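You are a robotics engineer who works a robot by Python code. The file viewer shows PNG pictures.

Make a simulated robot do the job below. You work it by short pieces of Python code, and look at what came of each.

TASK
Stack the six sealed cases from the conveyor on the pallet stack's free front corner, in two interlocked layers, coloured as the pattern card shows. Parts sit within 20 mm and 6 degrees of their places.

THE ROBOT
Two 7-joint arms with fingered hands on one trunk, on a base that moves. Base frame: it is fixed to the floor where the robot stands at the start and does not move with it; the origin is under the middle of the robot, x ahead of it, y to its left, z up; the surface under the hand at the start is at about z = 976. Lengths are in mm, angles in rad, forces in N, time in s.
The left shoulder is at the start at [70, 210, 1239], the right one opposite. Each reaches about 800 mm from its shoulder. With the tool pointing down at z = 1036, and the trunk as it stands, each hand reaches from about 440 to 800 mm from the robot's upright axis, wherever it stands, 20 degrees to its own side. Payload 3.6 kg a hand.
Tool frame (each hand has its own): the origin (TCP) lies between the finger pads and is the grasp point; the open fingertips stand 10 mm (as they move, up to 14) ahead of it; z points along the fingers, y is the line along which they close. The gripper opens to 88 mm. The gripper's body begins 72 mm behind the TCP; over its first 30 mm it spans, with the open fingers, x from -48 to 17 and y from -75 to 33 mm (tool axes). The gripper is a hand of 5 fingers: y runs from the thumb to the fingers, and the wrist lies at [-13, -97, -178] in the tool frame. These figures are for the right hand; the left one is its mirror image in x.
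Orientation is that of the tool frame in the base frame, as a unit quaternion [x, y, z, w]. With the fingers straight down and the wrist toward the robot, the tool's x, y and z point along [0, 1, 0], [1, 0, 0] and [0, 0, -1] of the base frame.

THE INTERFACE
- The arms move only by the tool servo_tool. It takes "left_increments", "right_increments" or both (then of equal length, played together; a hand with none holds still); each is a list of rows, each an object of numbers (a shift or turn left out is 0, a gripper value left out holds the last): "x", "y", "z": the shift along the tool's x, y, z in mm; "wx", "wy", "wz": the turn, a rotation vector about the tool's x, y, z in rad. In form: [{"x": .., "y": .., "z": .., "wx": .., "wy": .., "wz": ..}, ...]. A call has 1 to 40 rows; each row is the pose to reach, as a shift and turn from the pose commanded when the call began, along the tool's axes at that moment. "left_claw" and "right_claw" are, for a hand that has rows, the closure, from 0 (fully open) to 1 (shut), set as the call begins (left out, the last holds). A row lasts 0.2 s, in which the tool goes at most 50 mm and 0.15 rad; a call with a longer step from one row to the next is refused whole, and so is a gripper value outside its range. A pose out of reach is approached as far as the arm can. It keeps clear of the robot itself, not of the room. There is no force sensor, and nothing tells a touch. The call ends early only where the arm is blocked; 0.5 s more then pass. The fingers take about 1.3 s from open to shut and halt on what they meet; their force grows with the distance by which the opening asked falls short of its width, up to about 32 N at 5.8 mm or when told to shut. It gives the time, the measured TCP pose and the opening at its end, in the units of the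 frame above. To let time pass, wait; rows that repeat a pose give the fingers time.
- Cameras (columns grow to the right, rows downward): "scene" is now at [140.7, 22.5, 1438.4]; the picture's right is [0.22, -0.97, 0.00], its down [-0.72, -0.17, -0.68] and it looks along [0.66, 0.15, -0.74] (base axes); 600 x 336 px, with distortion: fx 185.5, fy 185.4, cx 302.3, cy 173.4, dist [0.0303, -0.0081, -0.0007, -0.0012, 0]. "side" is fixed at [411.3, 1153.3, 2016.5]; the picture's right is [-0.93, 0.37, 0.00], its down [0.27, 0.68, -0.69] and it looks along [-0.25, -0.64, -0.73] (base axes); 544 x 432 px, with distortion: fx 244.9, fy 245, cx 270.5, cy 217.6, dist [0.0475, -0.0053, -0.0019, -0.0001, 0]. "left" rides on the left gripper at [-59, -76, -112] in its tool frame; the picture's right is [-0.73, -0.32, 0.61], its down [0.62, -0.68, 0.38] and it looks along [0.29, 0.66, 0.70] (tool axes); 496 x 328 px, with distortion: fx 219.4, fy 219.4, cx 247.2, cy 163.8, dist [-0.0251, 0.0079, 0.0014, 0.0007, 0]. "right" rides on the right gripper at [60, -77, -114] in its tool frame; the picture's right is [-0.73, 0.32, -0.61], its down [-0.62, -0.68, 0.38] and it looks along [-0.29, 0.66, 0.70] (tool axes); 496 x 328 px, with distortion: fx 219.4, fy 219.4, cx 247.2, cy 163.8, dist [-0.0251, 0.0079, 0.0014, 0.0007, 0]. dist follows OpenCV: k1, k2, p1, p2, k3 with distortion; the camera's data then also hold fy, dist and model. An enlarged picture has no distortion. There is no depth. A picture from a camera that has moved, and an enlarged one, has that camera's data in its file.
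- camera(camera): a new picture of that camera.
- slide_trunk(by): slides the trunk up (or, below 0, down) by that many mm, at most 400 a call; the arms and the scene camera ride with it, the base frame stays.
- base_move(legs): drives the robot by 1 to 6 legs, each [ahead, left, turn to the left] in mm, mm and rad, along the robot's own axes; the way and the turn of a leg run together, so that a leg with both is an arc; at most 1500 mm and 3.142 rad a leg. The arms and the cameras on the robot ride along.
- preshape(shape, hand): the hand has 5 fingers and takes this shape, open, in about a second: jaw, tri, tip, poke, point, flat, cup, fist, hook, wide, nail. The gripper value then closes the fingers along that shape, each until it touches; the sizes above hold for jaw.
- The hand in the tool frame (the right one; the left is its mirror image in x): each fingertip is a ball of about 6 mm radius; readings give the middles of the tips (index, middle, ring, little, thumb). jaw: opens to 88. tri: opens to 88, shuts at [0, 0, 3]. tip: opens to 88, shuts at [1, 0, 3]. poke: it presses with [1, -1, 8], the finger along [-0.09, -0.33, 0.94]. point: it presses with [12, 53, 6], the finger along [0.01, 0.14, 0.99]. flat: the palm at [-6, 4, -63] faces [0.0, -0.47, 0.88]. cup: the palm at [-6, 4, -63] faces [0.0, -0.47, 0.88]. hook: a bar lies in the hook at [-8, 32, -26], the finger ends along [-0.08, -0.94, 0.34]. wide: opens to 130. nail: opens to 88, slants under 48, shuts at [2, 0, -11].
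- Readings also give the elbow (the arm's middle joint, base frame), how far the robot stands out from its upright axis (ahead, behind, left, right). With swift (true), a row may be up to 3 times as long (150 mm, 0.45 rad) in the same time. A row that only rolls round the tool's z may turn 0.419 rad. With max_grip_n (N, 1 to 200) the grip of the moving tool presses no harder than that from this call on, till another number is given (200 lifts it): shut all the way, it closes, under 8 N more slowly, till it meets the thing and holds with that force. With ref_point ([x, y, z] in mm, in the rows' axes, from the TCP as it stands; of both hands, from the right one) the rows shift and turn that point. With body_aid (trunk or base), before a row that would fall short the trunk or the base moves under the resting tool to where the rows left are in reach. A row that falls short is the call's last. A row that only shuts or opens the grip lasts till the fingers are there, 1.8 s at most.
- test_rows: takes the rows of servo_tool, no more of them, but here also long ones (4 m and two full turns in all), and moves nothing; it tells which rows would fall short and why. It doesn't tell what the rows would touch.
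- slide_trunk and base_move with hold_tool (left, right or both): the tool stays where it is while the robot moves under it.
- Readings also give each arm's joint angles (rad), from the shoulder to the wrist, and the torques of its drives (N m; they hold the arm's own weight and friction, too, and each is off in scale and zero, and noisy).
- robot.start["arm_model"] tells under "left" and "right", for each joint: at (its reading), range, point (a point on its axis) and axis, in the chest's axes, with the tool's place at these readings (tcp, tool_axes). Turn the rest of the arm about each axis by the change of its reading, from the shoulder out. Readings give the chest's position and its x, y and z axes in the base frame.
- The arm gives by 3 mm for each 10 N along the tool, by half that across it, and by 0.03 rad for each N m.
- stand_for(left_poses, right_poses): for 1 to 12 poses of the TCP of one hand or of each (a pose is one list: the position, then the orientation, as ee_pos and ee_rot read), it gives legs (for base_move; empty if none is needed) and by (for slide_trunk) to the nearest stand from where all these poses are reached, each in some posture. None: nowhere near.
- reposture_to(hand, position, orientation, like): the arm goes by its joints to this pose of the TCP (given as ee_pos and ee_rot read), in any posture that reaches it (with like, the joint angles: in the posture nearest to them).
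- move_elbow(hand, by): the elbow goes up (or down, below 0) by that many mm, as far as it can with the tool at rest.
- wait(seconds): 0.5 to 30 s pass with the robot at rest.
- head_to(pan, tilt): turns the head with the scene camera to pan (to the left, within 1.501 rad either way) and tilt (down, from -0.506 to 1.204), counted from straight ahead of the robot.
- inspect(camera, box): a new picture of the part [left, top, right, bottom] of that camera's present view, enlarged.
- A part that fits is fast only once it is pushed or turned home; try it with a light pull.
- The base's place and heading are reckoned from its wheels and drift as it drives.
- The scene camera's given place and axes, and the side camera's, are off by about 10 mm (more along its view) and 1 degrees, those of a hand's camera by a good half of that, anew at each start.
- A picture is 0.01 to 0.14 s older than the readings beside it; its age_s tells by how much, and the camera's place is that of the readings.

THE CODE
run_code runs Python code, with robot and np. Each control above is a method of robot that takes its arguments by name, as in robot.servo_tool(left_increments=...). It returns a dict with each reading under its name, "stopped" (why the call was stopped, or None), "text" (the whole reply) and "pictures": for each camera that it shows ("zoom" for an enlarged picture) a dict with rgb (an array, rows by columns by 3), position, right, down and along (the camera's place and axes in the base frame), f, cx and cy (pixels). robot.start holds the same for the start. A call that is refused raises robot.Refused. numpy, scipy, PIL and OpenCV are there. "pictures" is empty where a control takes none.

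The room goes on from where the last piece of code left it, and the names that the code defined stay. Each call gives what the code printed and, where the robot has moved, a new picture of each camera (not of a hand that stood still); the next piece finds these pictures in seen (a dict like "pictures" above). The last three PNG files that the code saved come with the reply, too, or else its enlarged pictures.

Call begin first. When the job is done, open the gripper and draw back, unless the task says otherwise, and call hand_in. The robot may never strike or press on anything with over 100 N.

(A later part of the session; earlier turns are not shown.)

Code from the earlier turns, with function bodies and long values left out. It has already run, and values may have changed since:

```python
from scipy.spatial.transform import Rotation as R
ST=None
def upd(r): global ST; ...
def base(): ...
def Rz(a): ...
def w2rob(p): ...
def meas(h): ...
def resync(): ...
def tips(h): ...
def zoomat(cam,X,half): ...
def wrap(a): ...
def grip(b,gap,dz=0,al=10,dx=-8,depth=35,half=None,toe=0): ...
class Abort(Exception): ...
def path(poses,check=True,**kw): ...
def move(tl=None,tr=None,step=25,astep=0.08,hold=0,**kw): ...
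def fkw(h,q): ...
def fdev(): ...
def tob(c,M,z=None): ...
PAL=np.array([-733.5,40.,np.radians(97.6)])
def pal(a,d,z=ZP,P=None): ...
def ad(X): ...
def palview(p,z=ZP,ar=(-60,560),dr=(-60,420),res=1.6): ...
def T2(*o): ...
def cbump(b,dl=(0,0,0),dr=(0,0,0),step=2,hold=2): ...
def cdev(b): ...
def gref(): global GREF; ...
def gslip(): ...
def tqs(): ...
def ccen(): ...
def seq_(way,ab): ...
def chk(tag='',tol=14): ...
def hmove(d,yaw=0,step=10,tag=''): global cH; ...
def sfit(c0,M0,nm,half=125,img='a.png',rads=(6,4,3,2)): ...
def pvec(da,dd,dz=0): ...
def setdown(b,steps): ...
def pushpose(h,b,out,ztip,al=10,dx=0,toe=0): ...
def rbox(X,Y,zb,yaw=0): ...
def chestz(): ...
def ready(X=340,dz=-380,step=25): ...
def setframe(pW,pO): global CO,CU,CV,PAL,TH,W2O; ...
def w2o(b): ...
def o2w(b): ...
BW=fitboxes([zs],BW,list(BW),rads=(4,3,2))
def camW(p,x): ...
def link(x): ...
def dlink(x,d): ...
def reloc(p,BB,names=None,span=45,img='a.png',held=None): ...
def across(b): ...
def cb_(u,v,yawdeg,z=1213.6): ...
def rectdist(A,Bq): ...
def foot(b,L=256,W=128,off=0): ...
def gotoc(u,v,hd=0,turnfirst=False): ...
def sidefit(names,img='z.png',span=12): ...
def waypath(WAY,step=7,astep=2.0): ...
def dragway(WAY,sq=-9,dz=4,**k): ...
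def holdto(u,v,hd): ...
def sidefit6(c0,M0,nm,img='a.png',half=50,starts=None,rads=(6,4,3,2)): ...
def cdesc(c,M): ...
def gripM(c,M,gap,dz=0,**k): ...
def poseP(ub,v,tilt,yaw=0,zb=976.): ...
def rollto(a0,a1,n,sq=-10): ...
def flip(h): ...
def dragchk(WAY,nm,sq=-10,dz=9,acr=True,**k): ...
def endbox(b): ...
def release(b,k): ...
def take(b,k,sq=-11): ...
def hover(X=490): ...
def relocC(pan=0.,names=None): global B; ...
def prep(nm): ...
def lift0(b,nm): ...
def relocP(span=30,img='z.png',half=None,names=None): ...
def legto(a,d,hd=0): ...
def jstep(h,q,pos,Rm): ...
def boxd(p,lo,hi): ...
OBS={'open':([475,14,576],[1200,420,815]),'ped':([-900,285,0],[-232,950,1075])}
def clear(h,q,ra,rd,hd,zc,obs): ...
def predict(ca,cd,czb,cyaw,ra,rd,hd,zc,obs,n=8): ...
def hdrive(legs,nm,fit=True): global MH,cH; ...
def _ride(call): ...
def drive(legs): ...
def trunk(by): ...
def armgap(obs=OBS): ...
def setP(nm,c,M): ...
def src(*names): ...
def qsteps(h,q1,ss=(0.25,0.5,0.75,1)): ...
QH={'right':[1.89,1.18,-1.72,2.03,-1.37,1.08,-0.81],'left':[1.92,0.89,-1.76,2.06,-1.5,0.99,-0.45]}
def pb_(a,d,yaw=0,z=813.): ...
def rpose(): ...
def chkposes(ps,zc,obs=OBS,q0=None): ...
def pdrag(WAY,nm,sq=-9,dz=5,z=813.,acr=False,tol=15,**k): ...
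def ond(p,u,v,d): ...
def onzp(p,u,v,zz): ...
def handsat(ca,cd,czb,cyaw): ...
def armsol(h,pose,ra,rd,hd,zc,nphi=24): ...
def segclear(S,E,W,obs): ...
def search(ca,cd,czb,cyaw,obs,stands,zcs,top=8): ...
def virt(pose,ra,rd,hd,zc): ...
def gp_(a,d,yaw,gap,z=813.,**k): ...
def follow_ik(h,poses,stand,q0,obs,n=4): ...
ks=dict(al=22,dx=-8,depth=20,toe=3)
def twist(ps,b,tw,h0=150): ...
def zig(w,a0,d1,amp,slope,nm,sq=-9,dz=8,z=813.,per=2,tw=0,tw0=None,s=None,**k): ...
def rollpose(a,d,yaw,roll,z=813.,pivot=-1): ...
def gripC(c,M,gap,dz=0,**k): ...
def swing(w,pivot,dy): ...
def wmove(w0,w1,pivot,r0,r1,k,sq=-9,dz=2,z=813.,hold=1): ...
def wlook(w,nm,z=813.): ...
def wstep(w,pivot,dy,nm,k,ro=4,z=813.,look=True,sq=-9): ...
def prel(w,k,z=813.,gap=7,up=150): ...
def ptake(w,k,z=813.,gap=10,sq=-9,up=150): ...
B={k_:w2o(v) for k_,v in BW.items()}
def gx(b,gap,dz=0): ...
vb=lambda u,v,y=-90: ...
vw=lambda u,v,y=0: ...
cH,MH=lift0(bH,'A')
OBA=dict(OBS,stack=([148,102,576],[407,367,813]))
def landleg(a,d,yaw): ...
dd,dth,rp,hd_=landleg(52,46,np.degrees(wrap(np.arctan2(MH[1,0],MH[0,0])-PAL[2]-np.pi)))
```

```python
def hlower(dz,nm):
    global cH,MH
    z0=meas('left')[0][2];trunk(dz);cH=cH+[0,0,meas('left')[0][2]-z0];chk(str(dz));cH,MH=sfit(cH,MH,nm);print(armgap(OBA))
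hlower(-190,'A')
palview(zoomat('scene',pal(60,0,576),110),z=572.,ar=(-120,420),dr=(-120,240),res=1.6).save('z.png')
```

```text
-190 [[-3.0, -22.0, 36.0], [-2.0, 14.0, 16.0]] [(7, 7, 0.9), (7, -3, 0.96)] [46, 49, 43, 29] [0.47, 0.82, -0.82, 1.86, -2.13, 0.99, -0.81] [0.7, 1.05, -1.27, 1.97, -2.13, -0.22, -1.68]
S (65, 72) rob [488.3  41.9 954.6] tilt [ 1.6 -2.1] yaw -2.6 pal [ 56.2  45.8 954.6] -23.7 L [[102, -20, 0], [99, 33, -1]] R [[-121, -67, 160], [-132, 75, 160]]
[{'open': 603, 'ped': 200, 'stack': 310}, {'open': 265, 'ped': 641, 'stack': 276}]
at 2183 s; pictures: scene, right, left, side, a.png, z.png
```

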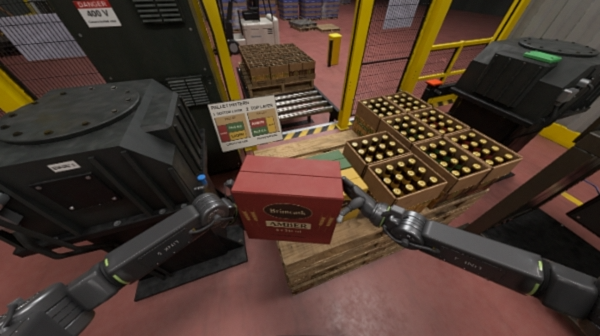

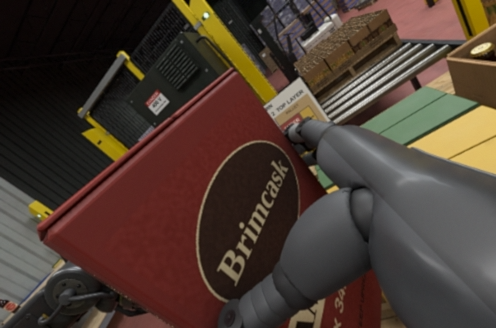

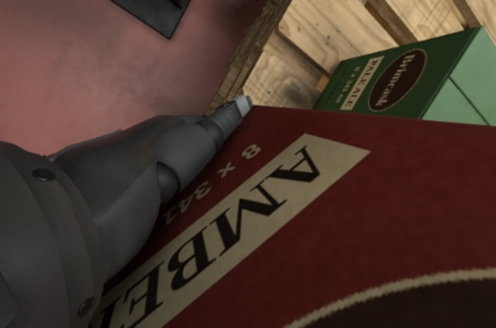

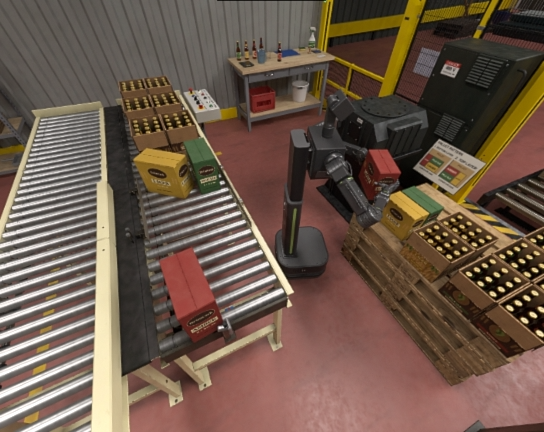

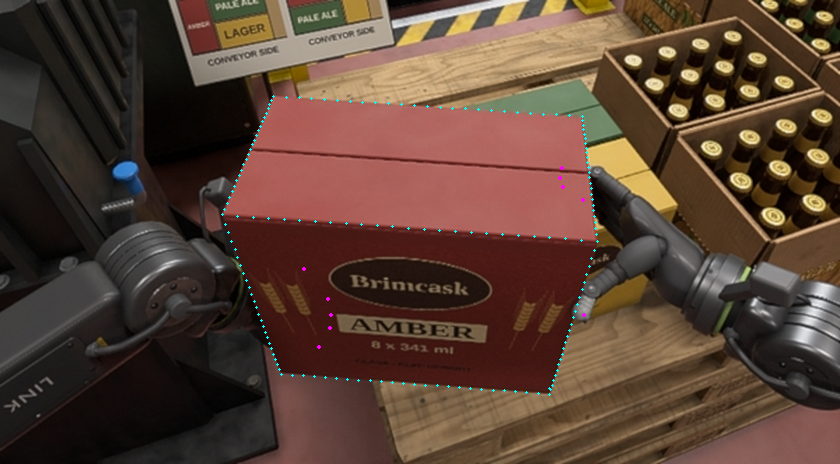

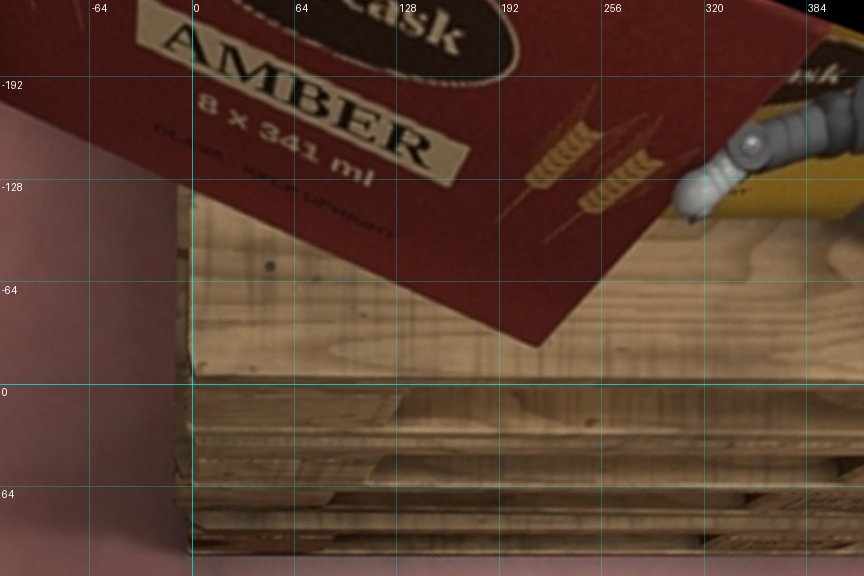

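```python
hlower(-100,'A');hlower(-140,'A')
print([ad(t).round(0).tolist() for t in tips('left')],[ad(t).round(0).tolist() for t in tips('right')])
```

```text
-100 [[-3.0, -22.0, 35.0], [-2.0, 14.0, 16.0]] [(7, 7, 0.88), (8, -4, 0.96)] [46, 49, 43, 28] [0.47, 0.82, -0.82, 1.86, -2.12, 1.0, -0.8] [0.7, 1.05, -1.27, 1.98, -2.11, -0.22, -1.69]
S (78, 82) rob [488.4  41.9 854.1] tilt [ 1.6 -2.2] yaw -2.7 pal [ 56.3  45.9 854.1] -23.9 L [[102, -21, 1], [100, 32, 1]] R [[-121, -66, 161], [-132, 76, 162]]
[{'open': 580, 'ped': 200, 'stack': 266}, {'open': 220, 'ped': 641, 'stack': 232}]
-140 [[-3.0, -22.0, 36.0], [-2.0, 14.0, 16.0]] [(7, 8, 0.89), (8, -4, 0.96)] [46, 49, 43, 28] [0.47, 0.82, -0.82, 1.86, -2.12, 0.99, -0.81] [0.7, 1.05, -1.27, 1.97, -2.12, -0.22, -1.68]
S (74, 83) rob [488.4  41.5 713.1] tilt [ 1.7 -2. ] yaw -2.8 pal [ 56.6  45.8 713.1] -24.0 L [[102, -21, 3], [100, 32, 3]] R [[-121, -66, 160], [-132, 76, 160]]
[{'open': 573, 'ped': 199, 'stack': 251}, {'open': 207, 'ped': 641, 'stack': 219}]
[[-33.0, 105.0, 601.0], [-34.0, 90.0, 594.0], [-38.0, 75.0, 595.0], [-53.0, 56.0, 602.0], [-49.0, 143.0, 609.0]] [[195.0, 57.0, 762.0], [196.0, 58.0, 749.0], [201.0, 57.0, 735.0], [218.0, 46.0, 721.0], [149.0, -77.0, 753.0]]
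at 2189 s; pictures: scene, right, left, side, a.png
```

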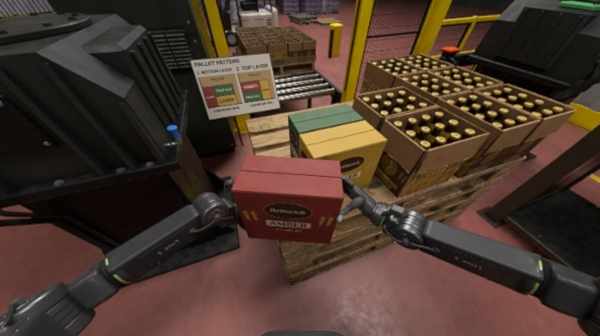

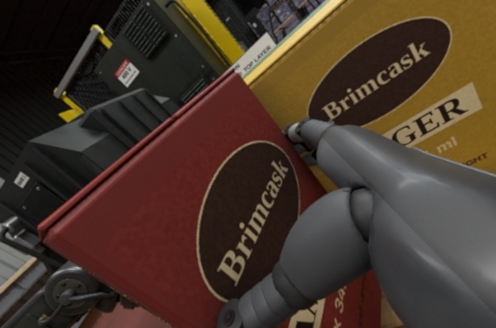

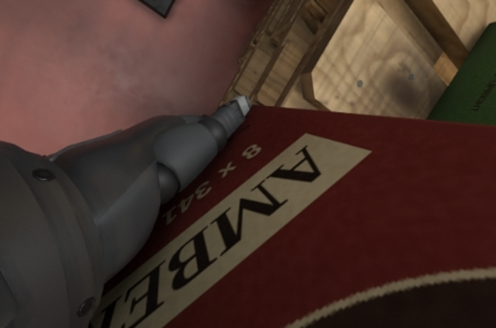

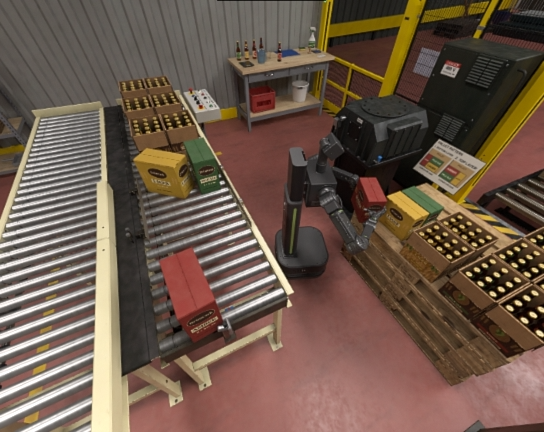

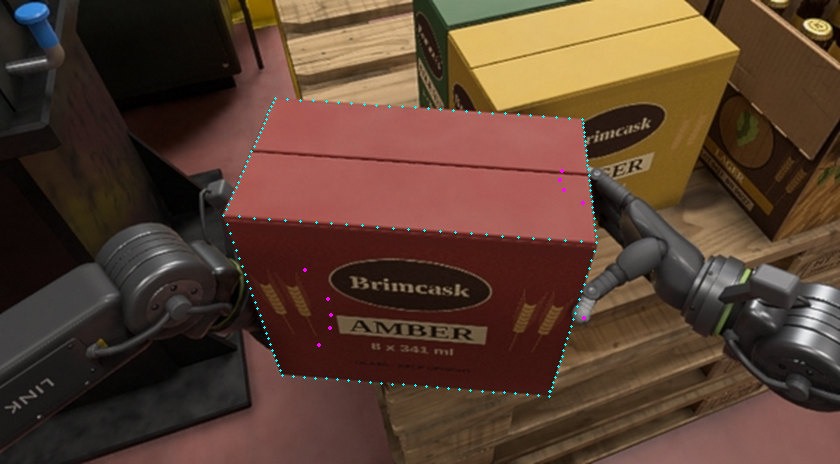

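```python
hmove(pvec(6,9,-4))
bS=tob(cH,MH)
setdown(bS,[((0,0,-8),(0,0,-8)),((0,0,-8),(0,0,-8)),((0,0,-8),(0,0,-6)),((0,1,-8),(0,0,-4))])
c,M=sfit(cH-[0,0,20],MH,'A')
```

```text
[[-1.0, -20.0, 39.0], [-4.0, 16.0, 16.0]] [(7, 8, 0.89), (8, -4, 0.96)] [46, 49, 43, 28] [0.49, 0.79, -0.83, 1.81, -2.12, 1.0, -0.83] [0.77, 1.04, -1.34, 1.92, -2.16, -0.25, -1.62]
[[-2.0, -22.0, 34.0], [-6.0, 15.0, 15.0]] 589.0
[[1.0, -18.0, 35.0], [-5.0, 13.0, 12.0]] 581.0
[[2.0, -18.0, 24.0], [-2.0, 8.0, 1.0]] 577.0
[[1.0, -19.0, 18.0], [-0.0, 8.0, -1.0]] 572.0
S (69, 80) rob [497.3  41.3 688.7] tilt [0.2 0.1] yaw -2.3 pal [ 59.9  53.9 688.7] -23.5 L [[103, -21, 2], [101, 31, 1]] R [[-123, -67, 155], [-133, 75, 161]]
at 2196 s; pictures: scene, right, left, side, a.png
```

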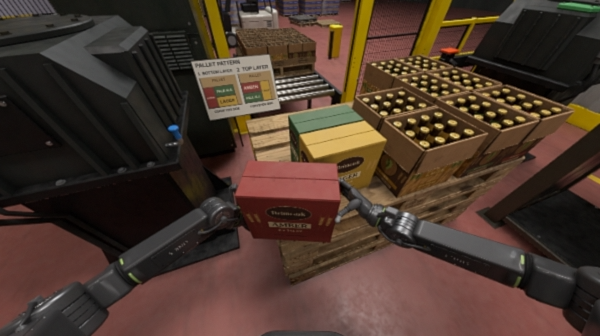

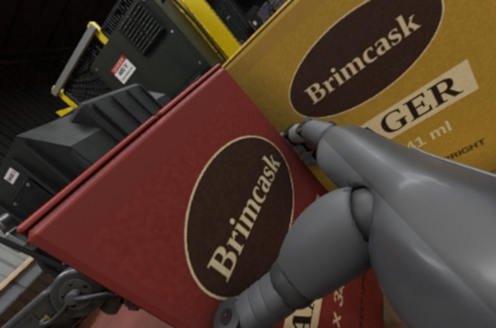

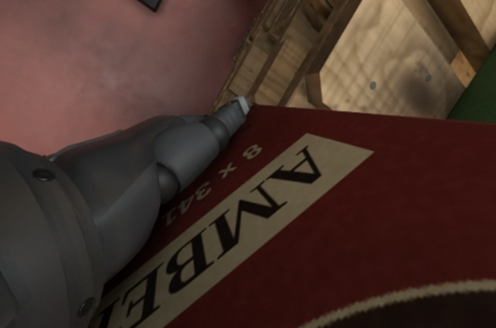

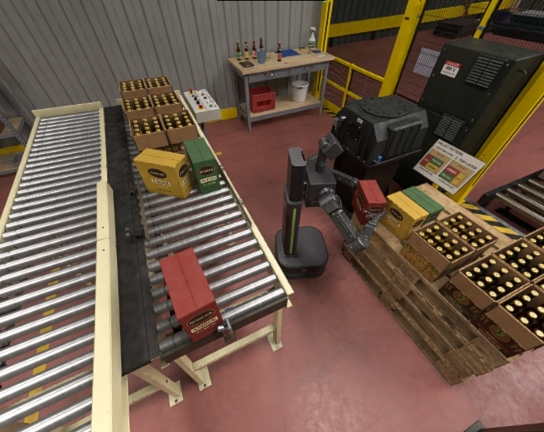

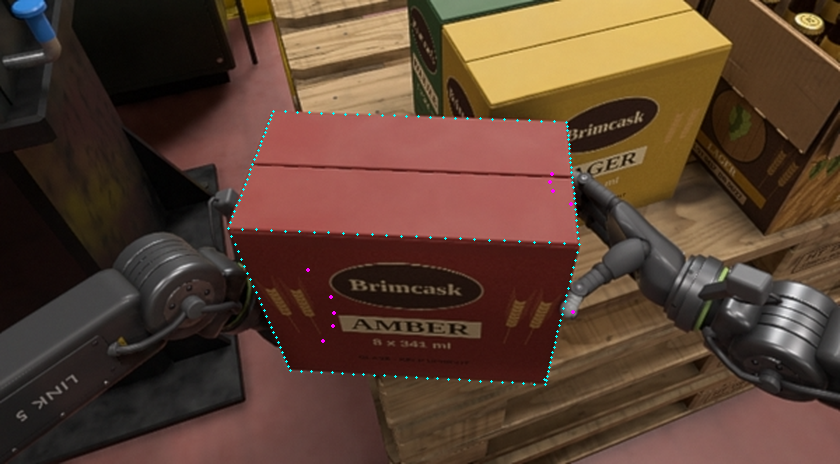

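```python
setdown(bS,[((0,2,-8),(0,-1,0)),((0,3,-7),(0,-3,0)),((0,2,-7),(0,-4,0))])
c,M=sfit(c,M,'A')
cbump(bS,(0,2,-8),(0,-6,0),step=3,hold=1);print(cdev(bS))
cbump(bS,(0,50,0),(0,-35,0),step=6,hold=1);print(cdev(bS));resync();HOLD=False
c,M=sfit(c,M,'A');setP('A1',c,M);BW.pop('A1');B.pop('A1')
```

```text
[[1.0, -14.0, 3.0], [0.0, 6.0, -2.0]] 574.0
[[-1.0, -8.0, -5.0], [3.0, 3.0, 0.0]] 569.0
[[-1.0, -5.0, -3.0], [-1.0, -1.0, -0.0]] 559.0
S (68, 77) rob [497.2  41.3 688.7] tilt [ 0.2 -0. ] yaw -2.2 pal [ 59.8  53.9 688.7] -23.4 L [[105, -21, -11], [104, 29, -12]] R [[-128, -67, 155], [-134, 72, 157]]
[[-2.0, -1.0, -0.0], [-5.0, -2.0, 1.0]]
[[-8.0, 2.0, -1.0], [-8.0, -1.0, -2.0]]
S (72, 79) rob [497.7  41.3 688.2] tilt [0.2 0.1] yaw -2.3 pal [ 60.1  54.3 688.2] -23.5 L [[155, -23, -18], [154, 27, -20]] R [[-170, -69, 156], [-177, 72, 158]]
at 2207 s; pictures: scene, right, left, side, a.png
```

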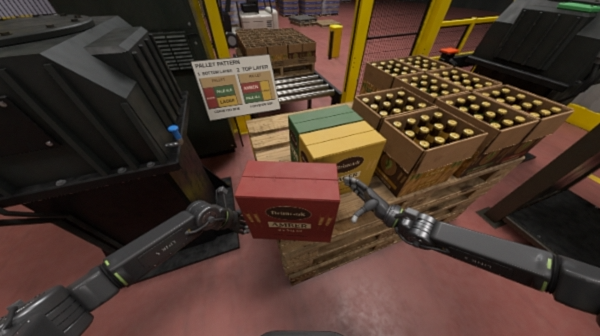

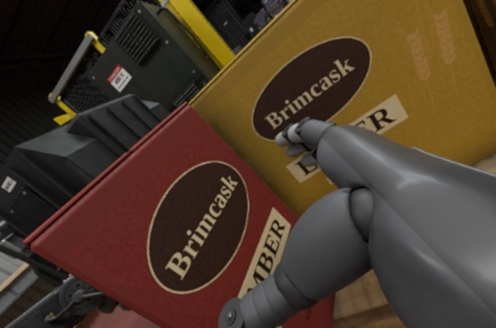

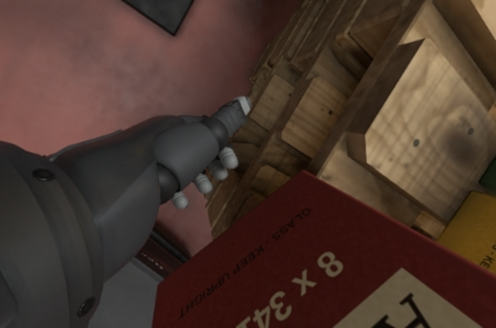

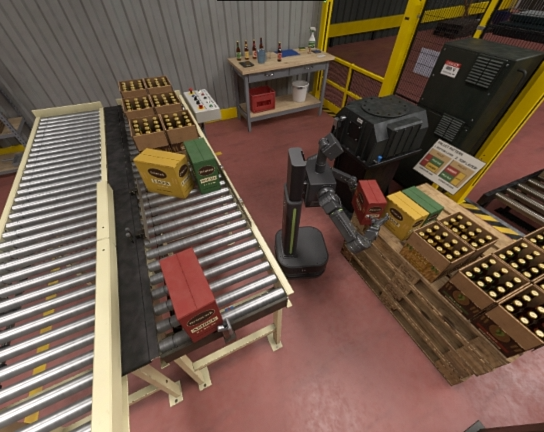

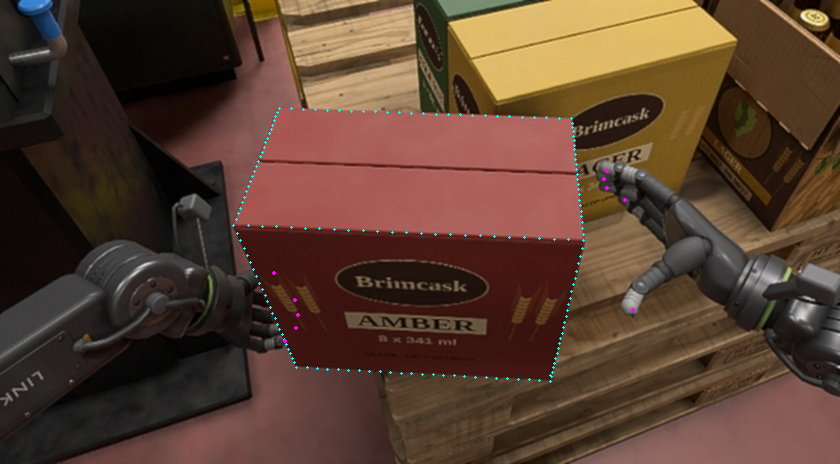

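```python
cbump(bS,(0,15,0),(0,-10,0),step=6,hold=1);resync();trunk(380);resync()
upd(robot.preshape(shape='flat',hand='left'));upd(robot.preshape(shape='flat',hand='right'));resync()
def qpreview(h,q1,n=5):
    q0=np.array(ST[h+'_joint angles']);o=[]
    for s in np.linspace(0,1,n):
        q=q0+(np.array(q1)-q0)*s;p,M=fkw(h,q);o.append((ad(p+M@[0,87,-14]).round(0).tolist(),min(clear(h,q,*rpose(),chestz(),OBS)[0].values())))
    print(h,o)
qpreview('right',QH['right']);qpreview('left',QH['left']);print(chestz())
```

```text
right [([260.0, 56.0, 1115.0], 323), ([299.0, 96.0, 1130.0], 369), ([321.0, 95.0, 1148.0], 436), ([326.0, 55.0, 1172.0], 512), ([320.0, -17.0, 1205.0], 589)]
left [([-109.0, 155.0, 879.0], 151), ([-26.0, 168.0, 986.0], 186), ([16.0, 154.0, 1079.0], 258), ([21.0, 130.0, 1151.0], 325), ([-3.0, 105.0, 1204.0], 392)]
1354.0
at 2215 s; pictures: scene, right, left, side
```

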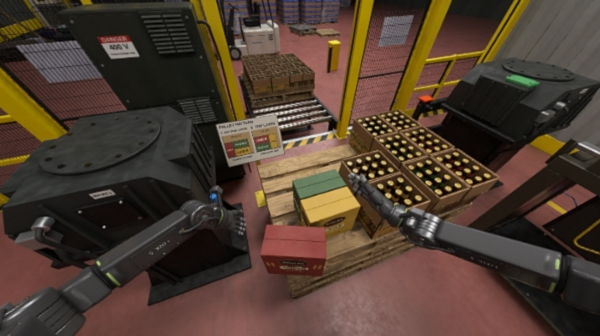

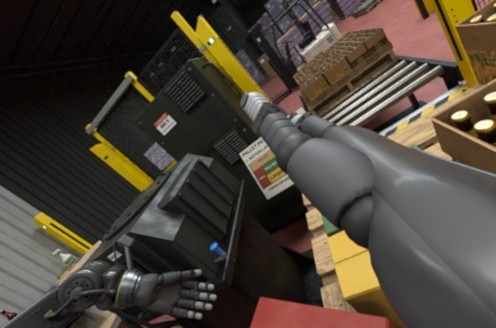

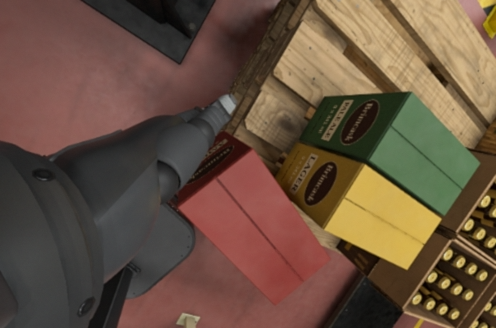

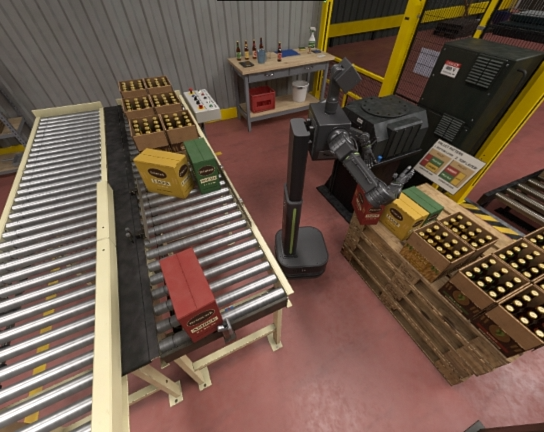

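```python
trunk(45);resync()
QH={'right':[1.89,1.05,-1.72,2.1,-1.42,1.06,-0.65],'left':[1.89,1.0,-1.72,2.1,-1.42,1.06,-0.6]}
qsteps('right',QH['right'],(0.35,0.7,1));qsteps('left',QH['left'],(0.25,0.6,1))
for stand in ((-300,-320,-50,1050),(-340,-250,-58,1050),(-340,-250,-58,1120)):
    print(stand)
    for i,h in enumerate(('left','right')):
        follow_ik(h,[gp_(60,54,-23.5,10,dz=150,**ks)[i],gp_(60,54,-23.5,10,**ks)[i],gp_(50,60,-57,-9,**ks)[i],gp_(42,70,-90,10,**ks)[i],gp_(42,70,-90,10,dz=150,**ks)[i]],stand,ST[h+'_joint angles'],OBA)
```

```text
right [1.183, 1.105, -1.546, 1.929, -1.981, 0.093, -1.182] [ 545. -112. 1218.]
right [1.508, 1.082, -1.555, 2.028, -1.698, 0.66, -0.887] [ 537. -103. 1277.]
right [1.841, 1.065, -1.656, 2.108, -1.436, 1.087, -0.646] [ 482. -115. 1312.]
left [0.784, 0.883, -1.019, 1.752, -1.85, 0.922, -0.951] [ 545.  128. 1104.]
left [1.26, 0.935, -1.302, 1.918, -1.667, 1.002, -0.787] [ 531.   91. 1225.]
left [1.936, 0.993, -1.754, 2.107, -1.401, 1.049, -0.593] [ 478.   95. 1314.]
(-300, -320, -50, 1050)
l [1.87, 1.1, -1.84, 2.3, -1.9, 1.03, 0.12] mg 0.21 err 0 {'open': 629, 'ped': 49, 'stack': 347} [-427.0, 185.0, 1093.0] [-157.0, 76.0, 1070.0]
l [1.5, 1.03, -1.97, 2.2, -2.43, 0.83, 0.32] mg 0.21 err 0 {'open': 588, 'ped': 43, 'stack': 272} [-404.0, 189.0, 1028.0] [-157.0, 76.0, 920.0]
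l [1.53, 0.95, -1.94, 1.76, -1.43, 0.6, -1.11] mg 0.4 err 0 {'open': 540, 'ped': 42, 'stack': 225} [-378.0, 190.0, 1033.0] [-108.0, 182.0, 920.0]
l [1.37, 0.63, -1.66, 1.04, -0.97, 1.17, -2.16] mg 0.25 err 0 {'open': 458, 'ped': 33, 'stack': 151} [-286.0, 170.0, 997.0] [-25.0, 277.0, 920.0]
l [1.64, 0.7, -1.63, 1.15, -0.94, 1.37, -1.97] mg 0.05 err 0 {'open': 509, 'ped': 24, 'stack': 257} [-300.0, 179.0, 1066.0] [-25.0, 277.0, 1070.0]
r [1.61, 0.6, -1.57, 1.46, -1.19, 1.09, -1.35] mg 0.32 err 0 {'open': 321, 'ped': 537, 'stack': 268} [190.0, -380.0, 1061.0] [224.0, -90.0, 1070.0]
r [1.35, 0.56, -1.65, 1.36, -1.28, 0.87, -1.5] mg 0.38 err 0 {'open': 239, 'ped': 537, 'stack': 167} [182.0, -371.0, 989.0] [224.0, -90.0, 920.0]
r [1.3, 0.67, -1.67, 1.92, -2.2, 0.86, -0.11] mg 0.55 err 0 {'open': 367, 'ped': 480, 'stack': 212} [186.0, -407.0, 979.0] [97.0, -134.0, 920.0]
r [1.15, 0.49, -1.61, 2.13, -2.62, 1.47, 0.71] mg -0.06 err 0 {'open': 442, 'ped': 418, 'stack': 262} [162.0, -363.0, 932.0] [-25.0, -137.0, 920.0]
r [1.4, 0.46, -1.34, 2.23, -2.21, 1.71, 0.67] mg -0.29 err 0 {'open': 450, 'ped': 418, 'stack': 339} [177.0, -341.0, 1009.0] [-25.0, -137.0, 1070.0]
(-340, -250, -58, 1050)
l [1.88, 1.03, -1.82, 2.43, -2.02, 1.17, 0.45] mg 0.08 err 0 {'open': 629, 'ped': -21, 'stack': 347} [-377.0, 266.0, 1099.0] [-157.0, 76.0, 1070.0]
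l [1.49, 0.96, -2.0, 2.32, -2.59, 1.02, 0.64] mg 0.08 err 0 {'open': 588, 'ped': -33, 'stack': 272} [-353.0, 267.0, 1024.0] [-157.0, 76.0, 920.0]
l [1.71, 0.95, -2.19, 1.96, -1.78, 0.46, -0.57] mg 0.26 err 0 {'open': 540, 'ped': -33, 'stack': 225} [-349.0, 267.0, 1063.0] [-108.0, 182.0, 920.0]
l [1.44, 0.79, -1.79, 1.36, -0.99, 0.95, -1.93] mg 0.47 err 0 {'open': 458, 'ped': -25, 'stack': 151} [-301.0, 254.0, 1014.0] [-25.0, 277.0, 920.0]
l [1.72, 0.85, -1.73, 1.45, -0.95, 1.18, -1.74] mg 0.23 err 0 {'open': 509, 'ped': -31, 'stack': 257} [-316.0, 259.0, 1079.0] [-25.0, 277.0, 1070.0]
r [1.59, 0.57, -1.54, 1.38, -1.13, 1.18, -1.54] mg 0.23 err 0 {'open': 321, 'ped': 537, 'stack': 268} [136.0, -369.0, 1057.0] [224.0, -90.0, 1070.0]
r [1.34, 0.52, -1.61, 1.28, -1.21, 0.97, -1.7] mg 0.29 err 0 {'open': 239, 'ped': 537, 'stack': 167} [128.0, -359.0, 984.0] [224.0, -90.0, 920.0]
r [1.33, 0.71, -1.69, 1.9, -2.05, 0.79, -0.35] mg 0.58 err 0 {'open': 367, 'ped': 480, 'stack': 212} [130.0, -418.0, 986.0] [97.0, -134.0, 920.0]
r [1.14, 0.61, -1.6, 2.2, -2.6, 1.36, 0.56] mg 0.06 err 0 {'open': 470, 'ped': 418, 'stack': 262} [116.0, -394.0, 937.0] [-25.0, -137.0, 920.0]
r [1.42, 0.59, -1.35, 2.31, -2.16, 1.58, 0.53] mg -0.16 err 0 {'open': 494, 'ped': 418, 'stack': 339} [135.0, -376.0, 1015.0] [-25.0, -137.0, 1070.0]
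(-340, -250, -58, 1120)
l [1.66, 1.02, -1.87, 2.42, -2.3, 1.12, 0.52] mg 0.1 err 0 {'open': 629, 'ped': 3, 'stack': 347} [-368.0, 269.0, 1128.0] [-157.0, 76.0, 1070.0]
l [1.28, 0.91, -2.0, 2.17, -2.79, 0.95, 0.69] mg 0.07 err 0 {'open': 588, 'ped': -25, 'stack': 272} [-345.0, 258.0, 1050.0] [-157.0, 76.0, 920.0]
l [1.76, 0.7, -2.55, 1.83, -2.33, 0.13, 0.09] mg 0.01 err 0 {'open': 540, 'ped': 1, 'stack': 225} [-285.0, 250.0, 1144.0] [-108.0, 182.0, 920.0]
l [1.75, 0.3, -2.94, 1.21, -2.61, -0.74, 0.24] mg -0.38 err 0 {'open': 458, 'ped': 60, 'stack': 151} [-187.0, 190.0, 1147.0] [-25.0, 277.0, 920.0]
l [2.17, 0.28, -3.04, 1.44, -2.64, -0.86, 0.4] mg -0.48 err 0 {'open': 509, 'ped': 105, 'stack': 257} [-215.0, 169.0, 1264.0] [-25.0, 277.0, 1070.0]
r [1.48, 0.56, -1.58, 1.37, -1.17, 1.07, -1.6] mg 0.34 err 0 {'open': 321, 'ped': 537, 'stack': 268} [135.0, -368.0, 1094.0] [224.0, -90.0, 1070.0]
r [1.21, 0.46, -1.62, 1.13, -1.21, 0.9, -1.84] mg 0.39 err 0 {'open': 239, 'ped': 537, 'stack': 167} [116.0, -344.0, 1018.0] [224.0, -90.0, 920.0]
r [1.14, 0.67, -1.67, 1.77, -2.17, 0.71, -0.4] mg 0.66 err 0 {'open': 367, 'ped': 480, 'stack': 212} [117.0, -412.0, 1010.0] [97.0, -134.0, 920.0]
r [0.87, 0.59, -1.52, 2.07, -2.8, 1.27, 0.46] mg 0.06 err 0 {'open': 479, 'ped': 418, 'stack': 262} [84.0, -408.0, 947.0] [-25.0, -137.0, 920.0]
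r [1.12, 0.58, -1.32, 2.29, -2.43, 1.58, 0.44] mg -0.17 err 0 {'open': 504, 'ped': 418, 'stack': 339} [117.0, -386.0, 1009.0] [-25.0, -137.0, 1070.0]
at 2227 s; pictures: scene, right, left, side
```

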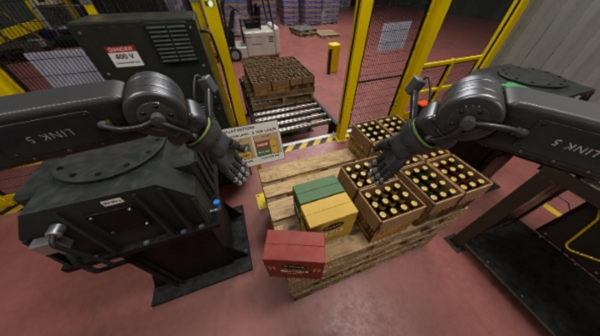

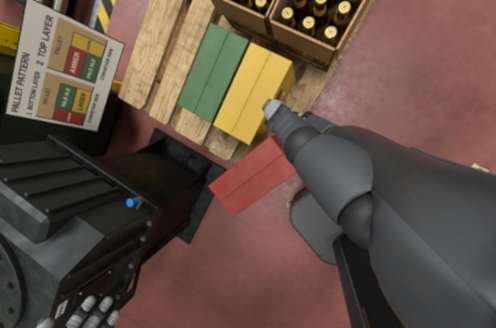

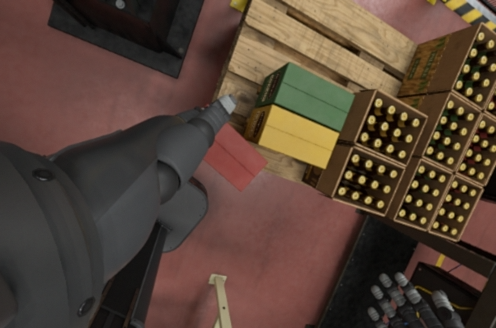

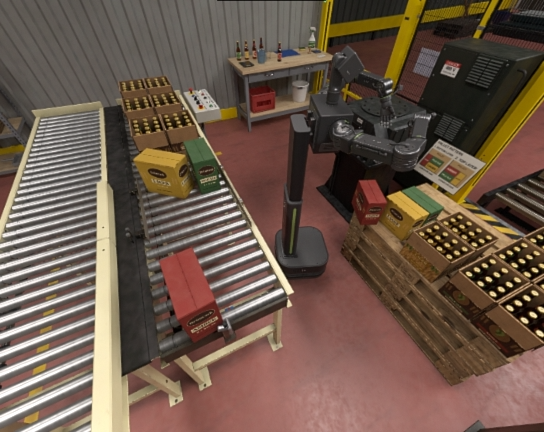

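```python
for stand in ((-200,-375,-38,1030),):
    print(stand)
    for i,h in enumerate(('left','right')):
        follow_ik(h,[gp_(60,54,-23.5,10,dz=150,**ks)[i],gp_(60,54,-23.5,10,**ks)[i],gp_(50,62,-48,-9,**ks)[i],gp_(44,75,-68,10,**ks)[i],gp_(44,75,-68,10,dz=150,**ks)[i]],stand,ST[h+'_joint angles'],OBA)
ka=dict(al=22,dx=-60,half=64,depth=30,toe=2)
for stand in ((110,-420,10,1030),):
    print(stand)
    for i,h in enumerate(('left','right')):
        follow_ik(h,[gp_(44,75,22,10,dz=150,**ka)[i],gp_(44,75,22,10,**ka)[i],gp_(40,85,0,10,**ka)[i],gp_(40,85,0,10,dz=150,**ka)[i]],stand,ST[h+'_joint angles'],OBA)
```

```text
(-200, -375, -38, 1030)
l [1.91, 1.16, -1.81, 2.22, -1.65, 0.97, -0.31] mg 0.3 err 0 {'open': 629, 'ped': 149, 'stack': 347} [-449.0, 84.0, 1073.0] [-157.0, 76.0, 1070.0]
l [1.57, 1.11, -1.97, 2.15, -2.13, 0.69, -0.14] mg 0.29 err 0 {'open': 588, 'ped': 138, 'stack': 272} [-431.0, 95.0, 1020.0] [-157.0, 76.0, 920.0]
l [1.53, 1.0, -1.88, 1.8, -1.39, 0.68, -1.19] mg 0.44 err 0 {'open': 557, 'ped': 93, 'stack': 241} [-397.0, 105.0, 1015.0] [-125.0, 157.0, 920.0]
l [1.42, 0.83, -1.7, 1.35, -1.03, 1.02, -1.9] mg 0.4 err 0 {'open': 528, 'ped': 49, 'stack': 214} [-346.0, 111.0, 994.0] [-95.0, 242.0, 920.0]
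l [1.69, 0.87, -1.64, 1.41, -0.99, 1.26, -1.72] mg 0.15 err 0 {'open': 572, 'ped': 47, 'stack': 302} [-357.0, 111.0, 1056.0] [-95.0, 242.0, 1070.0]
r [1.71, 0.73, -1.63, 1.77, -1.35, 0.99, -0.91] mg 0.36 err 0 {'open': 321, 'ped': 537, 'stack': 268} [304.0, -371.0, 1062.0] [224.0, -90.0, 1070.0]
r [1.45, 0.7, -1.76, 1.71, -1.56, 0.72, -0.96] mg 0.49 err 0 {'open': 239, 'ped': 537, 'stack': 167} [301.0, -362.0, 995.0] [224.0, -90.0, 920.0]
r [1.37, 0.66, -1.71, 2.02, -2.25, 0.94, 0.07] mg 0.48 err 0 {'open': 329, 'ped': 490, 'stack': 197} [296.0, -355.0, 974.0] [127.0, -123.0, 920.0]
r [1.28, 0.57, -1.67, 2.16, -2.49, 1.3, 0.58] mg 0.12 err 0 {'open': 357, 'ped': 465, 'stack': 228} [281.0, -332.0, 950.0] [60.0, -142.0, 920.0]
r [1.56, 0.56, -1.42, 2.22, -2.06, 1.48, 0.51] mg -0.07 err 0 {'open': 388, 'ped': 465, 'stack': 313} [288.0, -322.0, 1032.0] [60.0, -142.0, 1070.0]
(110, -420, 10, 1030)
l [1.87, 0.68, -1.78, 2.25, -1.89, 1.03, 0.25] mg 0.26 err 0 {'open': 529, 'ped': 361, 'stack': 313} [-318.0, -177.0, 1102.0] [-42.0, -88.0, 1061.0]
l [1.52, 0.63, -1.95, 2.17, -2.4, 0.92, 0.4] mg 0.26 err 0 {'open': 483, 'ped': 357, 'stack': 234} [-309.0, -158.0, 1008.0] [-42.0, -88.0, 911.0]
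l [1.68, 0.68, -2.11, 1.99, -1.9, 0.53, -0.38] mg 0.38 err 0 {'open': 533, 'ped': 292, 'stack': 248} [-322.0, -170.0, 1045.0] [-101.0, -34.0, 911.0]
l [1.97, 0.76, -1.94, 2.06, -1.45, 0.77, -0.57] mg 0.45 err 0 {'open': 576, 'ped': 292, 'stack': 324} [-335.0, -201.0, 1115.0] [-101.0, -34.0, 1061.0]
r [1.75, 0.93, -1.67, 2.1, -1.48, 0.96, -0.7] mg 0.36 err 0 {'open': 208, 'ped': 472, 'stack': 210} [496.0, -76.0, 1064.0] [219.0, 17.0, 1061.0]
r [1.46, 0.88, -1.84, 2.03, -1.84, 0.69, -0.66] mg 0.4 err 0 {'open': 128, 'ped': 472, 'stack': 77} [485.0, -67.0, 999.0] [219.0, 17.0, 911.0]
r [1.33, 0.8, -1.73, 2.17, -2.32, 0.94, 0.09] mg 0.35 err 0 {'open': 118, 'ped': 469, 'stack': 115} [466.0, -60.0, 971.0] [181.0, -34.0, 911.0]
r [1.64, 0.83, -1.54, 2.25, -1.86, 1.14, 0.0] mg 0.26 err 0 {'open': 191, 'ped': 469, 'stack': 231} [472.0, -57.0, 1048.0] [181.0, -34.0, 1061.0]
at 2227 s; pictures: none, as the robot has not moved
```

```python
drive([legto(-200,-375,-38)]);trunk(-200);resync();relocP(span=20,half=100);print(rpose())
c,M,wm=wlook((60,54,-23.5),'A');w=wm
move(*grip(pb_(*w),12,dz=150+chestz()-1030,**ks),step=22,hold=1);trunk(1030-chestz());resync()
ptake(w,ks,gap=12)
c,M=pdrag([w,(56,57,-33),(53,60,-42)],'A1',sq=-9,dz=5,**ks)
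```

```text
base [-385.5 -105.5] 148.85
reloc (102, 130) [ 0.2 -0.9  0.6]
(np.float64(-189.25667721302403), np.float64(-356.2168092411286), np.float64(-38.0316926031655))
S (81, 84) rob [475.2  57.2 688.2] tilt [ 0.2 -0.2] yaw 14.8 pal [ 58.5  53.3 688.2] -23.2 L [[86, -54, 490], [104, 3, 489]] R [[-223, 36, 476], [-229, 13, 537]]
down [[-1.0, 2.0, 2.0], [-3.0, 0.0, 1.0]] [{'open': 591, 'ped': 125}, {'open': 241, 'ped': 543}]
squeeze [[4.0, -18.0, -2.0], [-7.0, 25.0, -2.0]]
[ 56  57 -33] [[4.0, -20.0, 6.0], [-7.0, 24.0, 3.0]] [{'open': 575, 'ped': 118}, {'open': 286, 'ped': 520}]
S (74, 77) rob [474.2  62.2 688.6] tilt [ 0.2 -0. ] yaw 6.4 pal [ 53.8  55.6 688.6] -31.6 L [[129, -42, 151], [129, 18, 149]] R [[-135, -25, 137], [-136, -48, 197]]
[ 53  60 -42] [[0.0, -20.0, -3.0], [-3.0, 24.0, 5.0]] [{'open': 568, 'ped': 106}, {'open': 314, 'ped': 509}]
S (71, 74) rob [473.4  67.2 688.5] tilt [0.2 0.1] yaw -1.4 pal [ 49.5  58.  688.5] -39.5 L [[129, -45, 155], [130, 13, 153]] R [[-135, -24, 137], [-137, -45, 196]]
at 2249 s; pictures: scene, right, left, side, z.png, a.png
```

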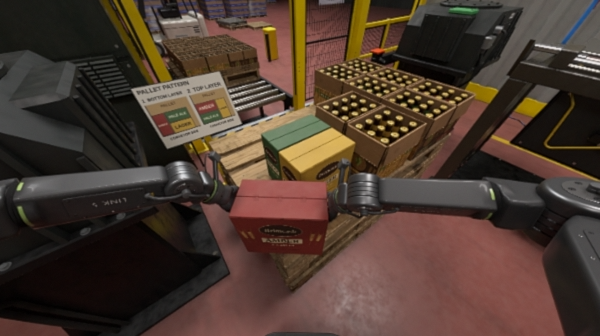

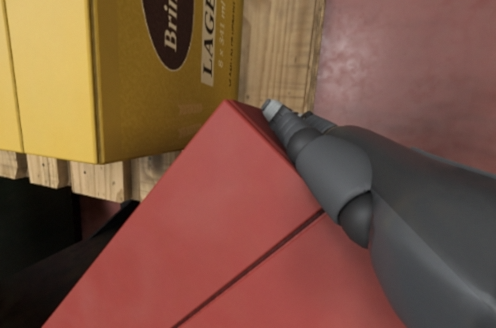

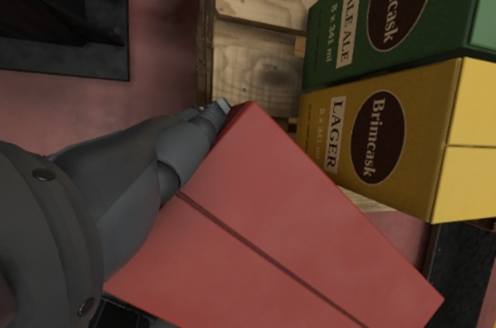

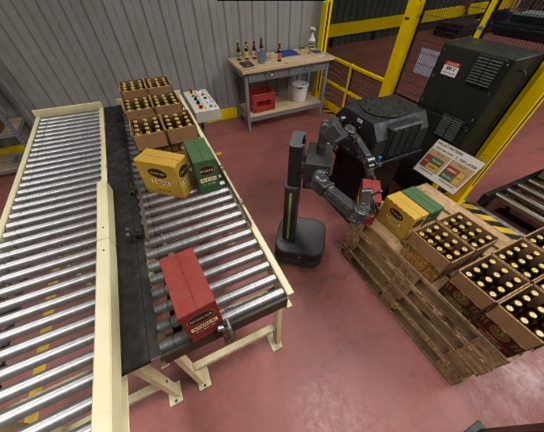

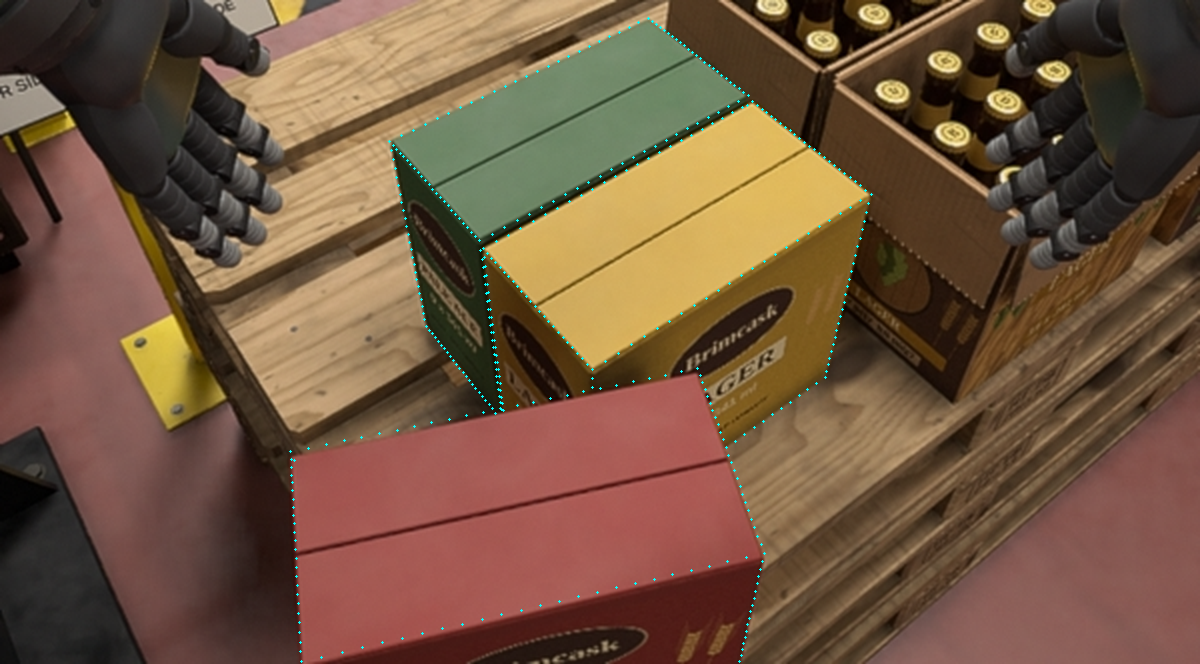

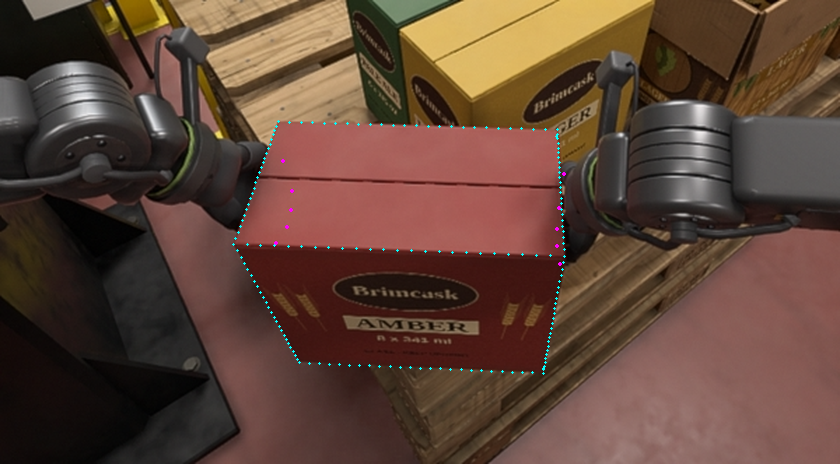

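```python
def edgetilt(ps,deg):
    ax=pvec(1,0);Rm=R.from_rotvec(ax*np.radians(deg)).as_matrix();c=pal(0,3,576)
    return [(c+Rm@(p-c),Rm@M) for p,M in ps]
def gT(w,t,sq=-9):
    g=grip(pb_(*w),sq,dz=5,al=22,dx=-8,depth=20,toe=(3-t,3+t*0.6));g[0]=(g[0][0]+[0,0,2*t],g[0][1]);return edgetilt(g,t)
def tmove(w0,t0,w1,t1,n):
    ps=[gT(np.array(w0)+(np.array(w1)-w0)*s,t0+(t1-t0)*s) for s in np.arange(1,n+1)/n];path(ps+ps[-1:]*2);print(fdev(),armgap());return wlook(w1,'A')
print(ad(edgetilt([(pal(0,200,576),np.eye(3))],2)[0][0]))
w=(53,60,-42);c,M,wm=tmove(w,0,(52,61,-41),2.5,5)
```

```text
[ -0.   199.88 582.88]
[[-4.0, -27.0, 1.0], [-3.0, 21.0, 7.0]] [{'open': 570, 'ped': 116}, {'open': 317, 'ped': 521}]
S (71, 77) rob [469.7  67.1 690.5] tilt [-1.2 -1. ] yaw -1.1 pal [ 47.3  55.1 690.5] -39.1 L [[130, -48, 159], [132, 12, 156]] R [[-134, -26, 135], [-138, -47, 198]]
at 2251 s; pictures: scene, right, left, side, a.png
```

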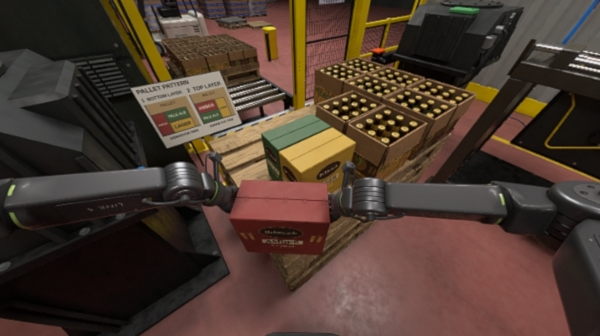

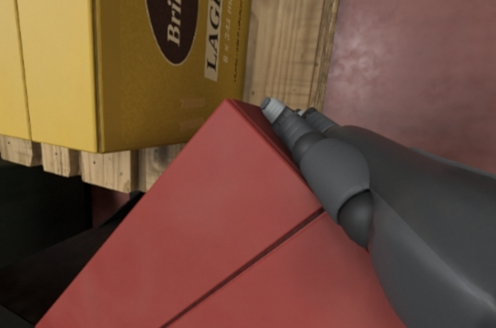

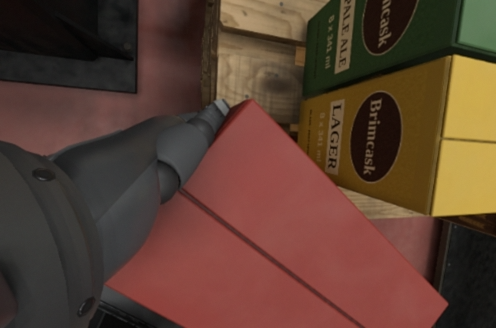

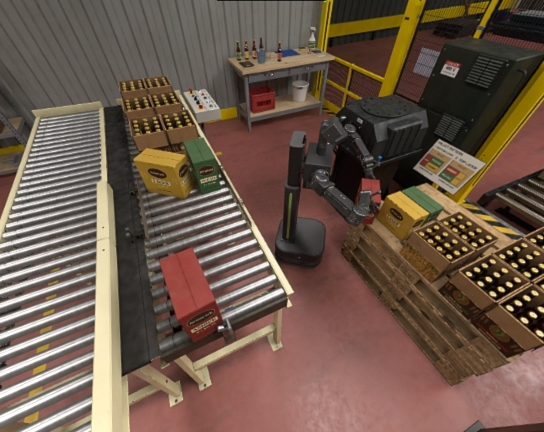

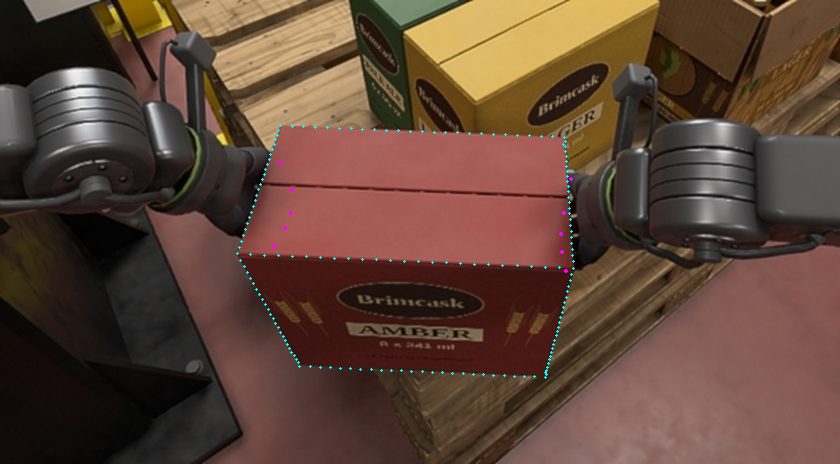

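```python
c,M,wm=tmove((52,61,-41),2.5,(54,66,-52),2.5,9)
if abs(wm[2]+52)>6 or M[2,2]<np.cos(0.07): raise Abort('lag')
c,M,wm=tmove((54,66,-52),2.5,(54,68,-52),0,5)
```

```text
[[-11.0, -26.0, -1.0], [1.0, 23.0, 7.0]] [{'open': 554, 'ped': 92}, {'open': 341, 'ped': 506}]
S (88, 100) rob [474.   69.1 690.2] tilt [-0.3  0.2] yaw -11.7 pal [ 48.3  59.7 690.2] -49.8 L [[130, -50, 164], [131, 10, 160]] R [[-134, -27, 135], [-139, -47, 194]]
[[-3.0, -20.0, -10.0], [11.0, 22.0, 1.0]] [{'open': 552, 'ped': 80}, {'open': 335, 'ped': 491}]
S (81, 99) rob [478.2  73.4 688.2] tilt [ 0.2 -0.1] yaw -12.3 pal [ 47.5  65.6 688.2] -50.3 L [[129, -49, 159], [129, 11, 155]] R [[-135, -25, 139], [-139, -45, 199]]
at 2256 s; pictures: scene, right, left, side, a.png
```

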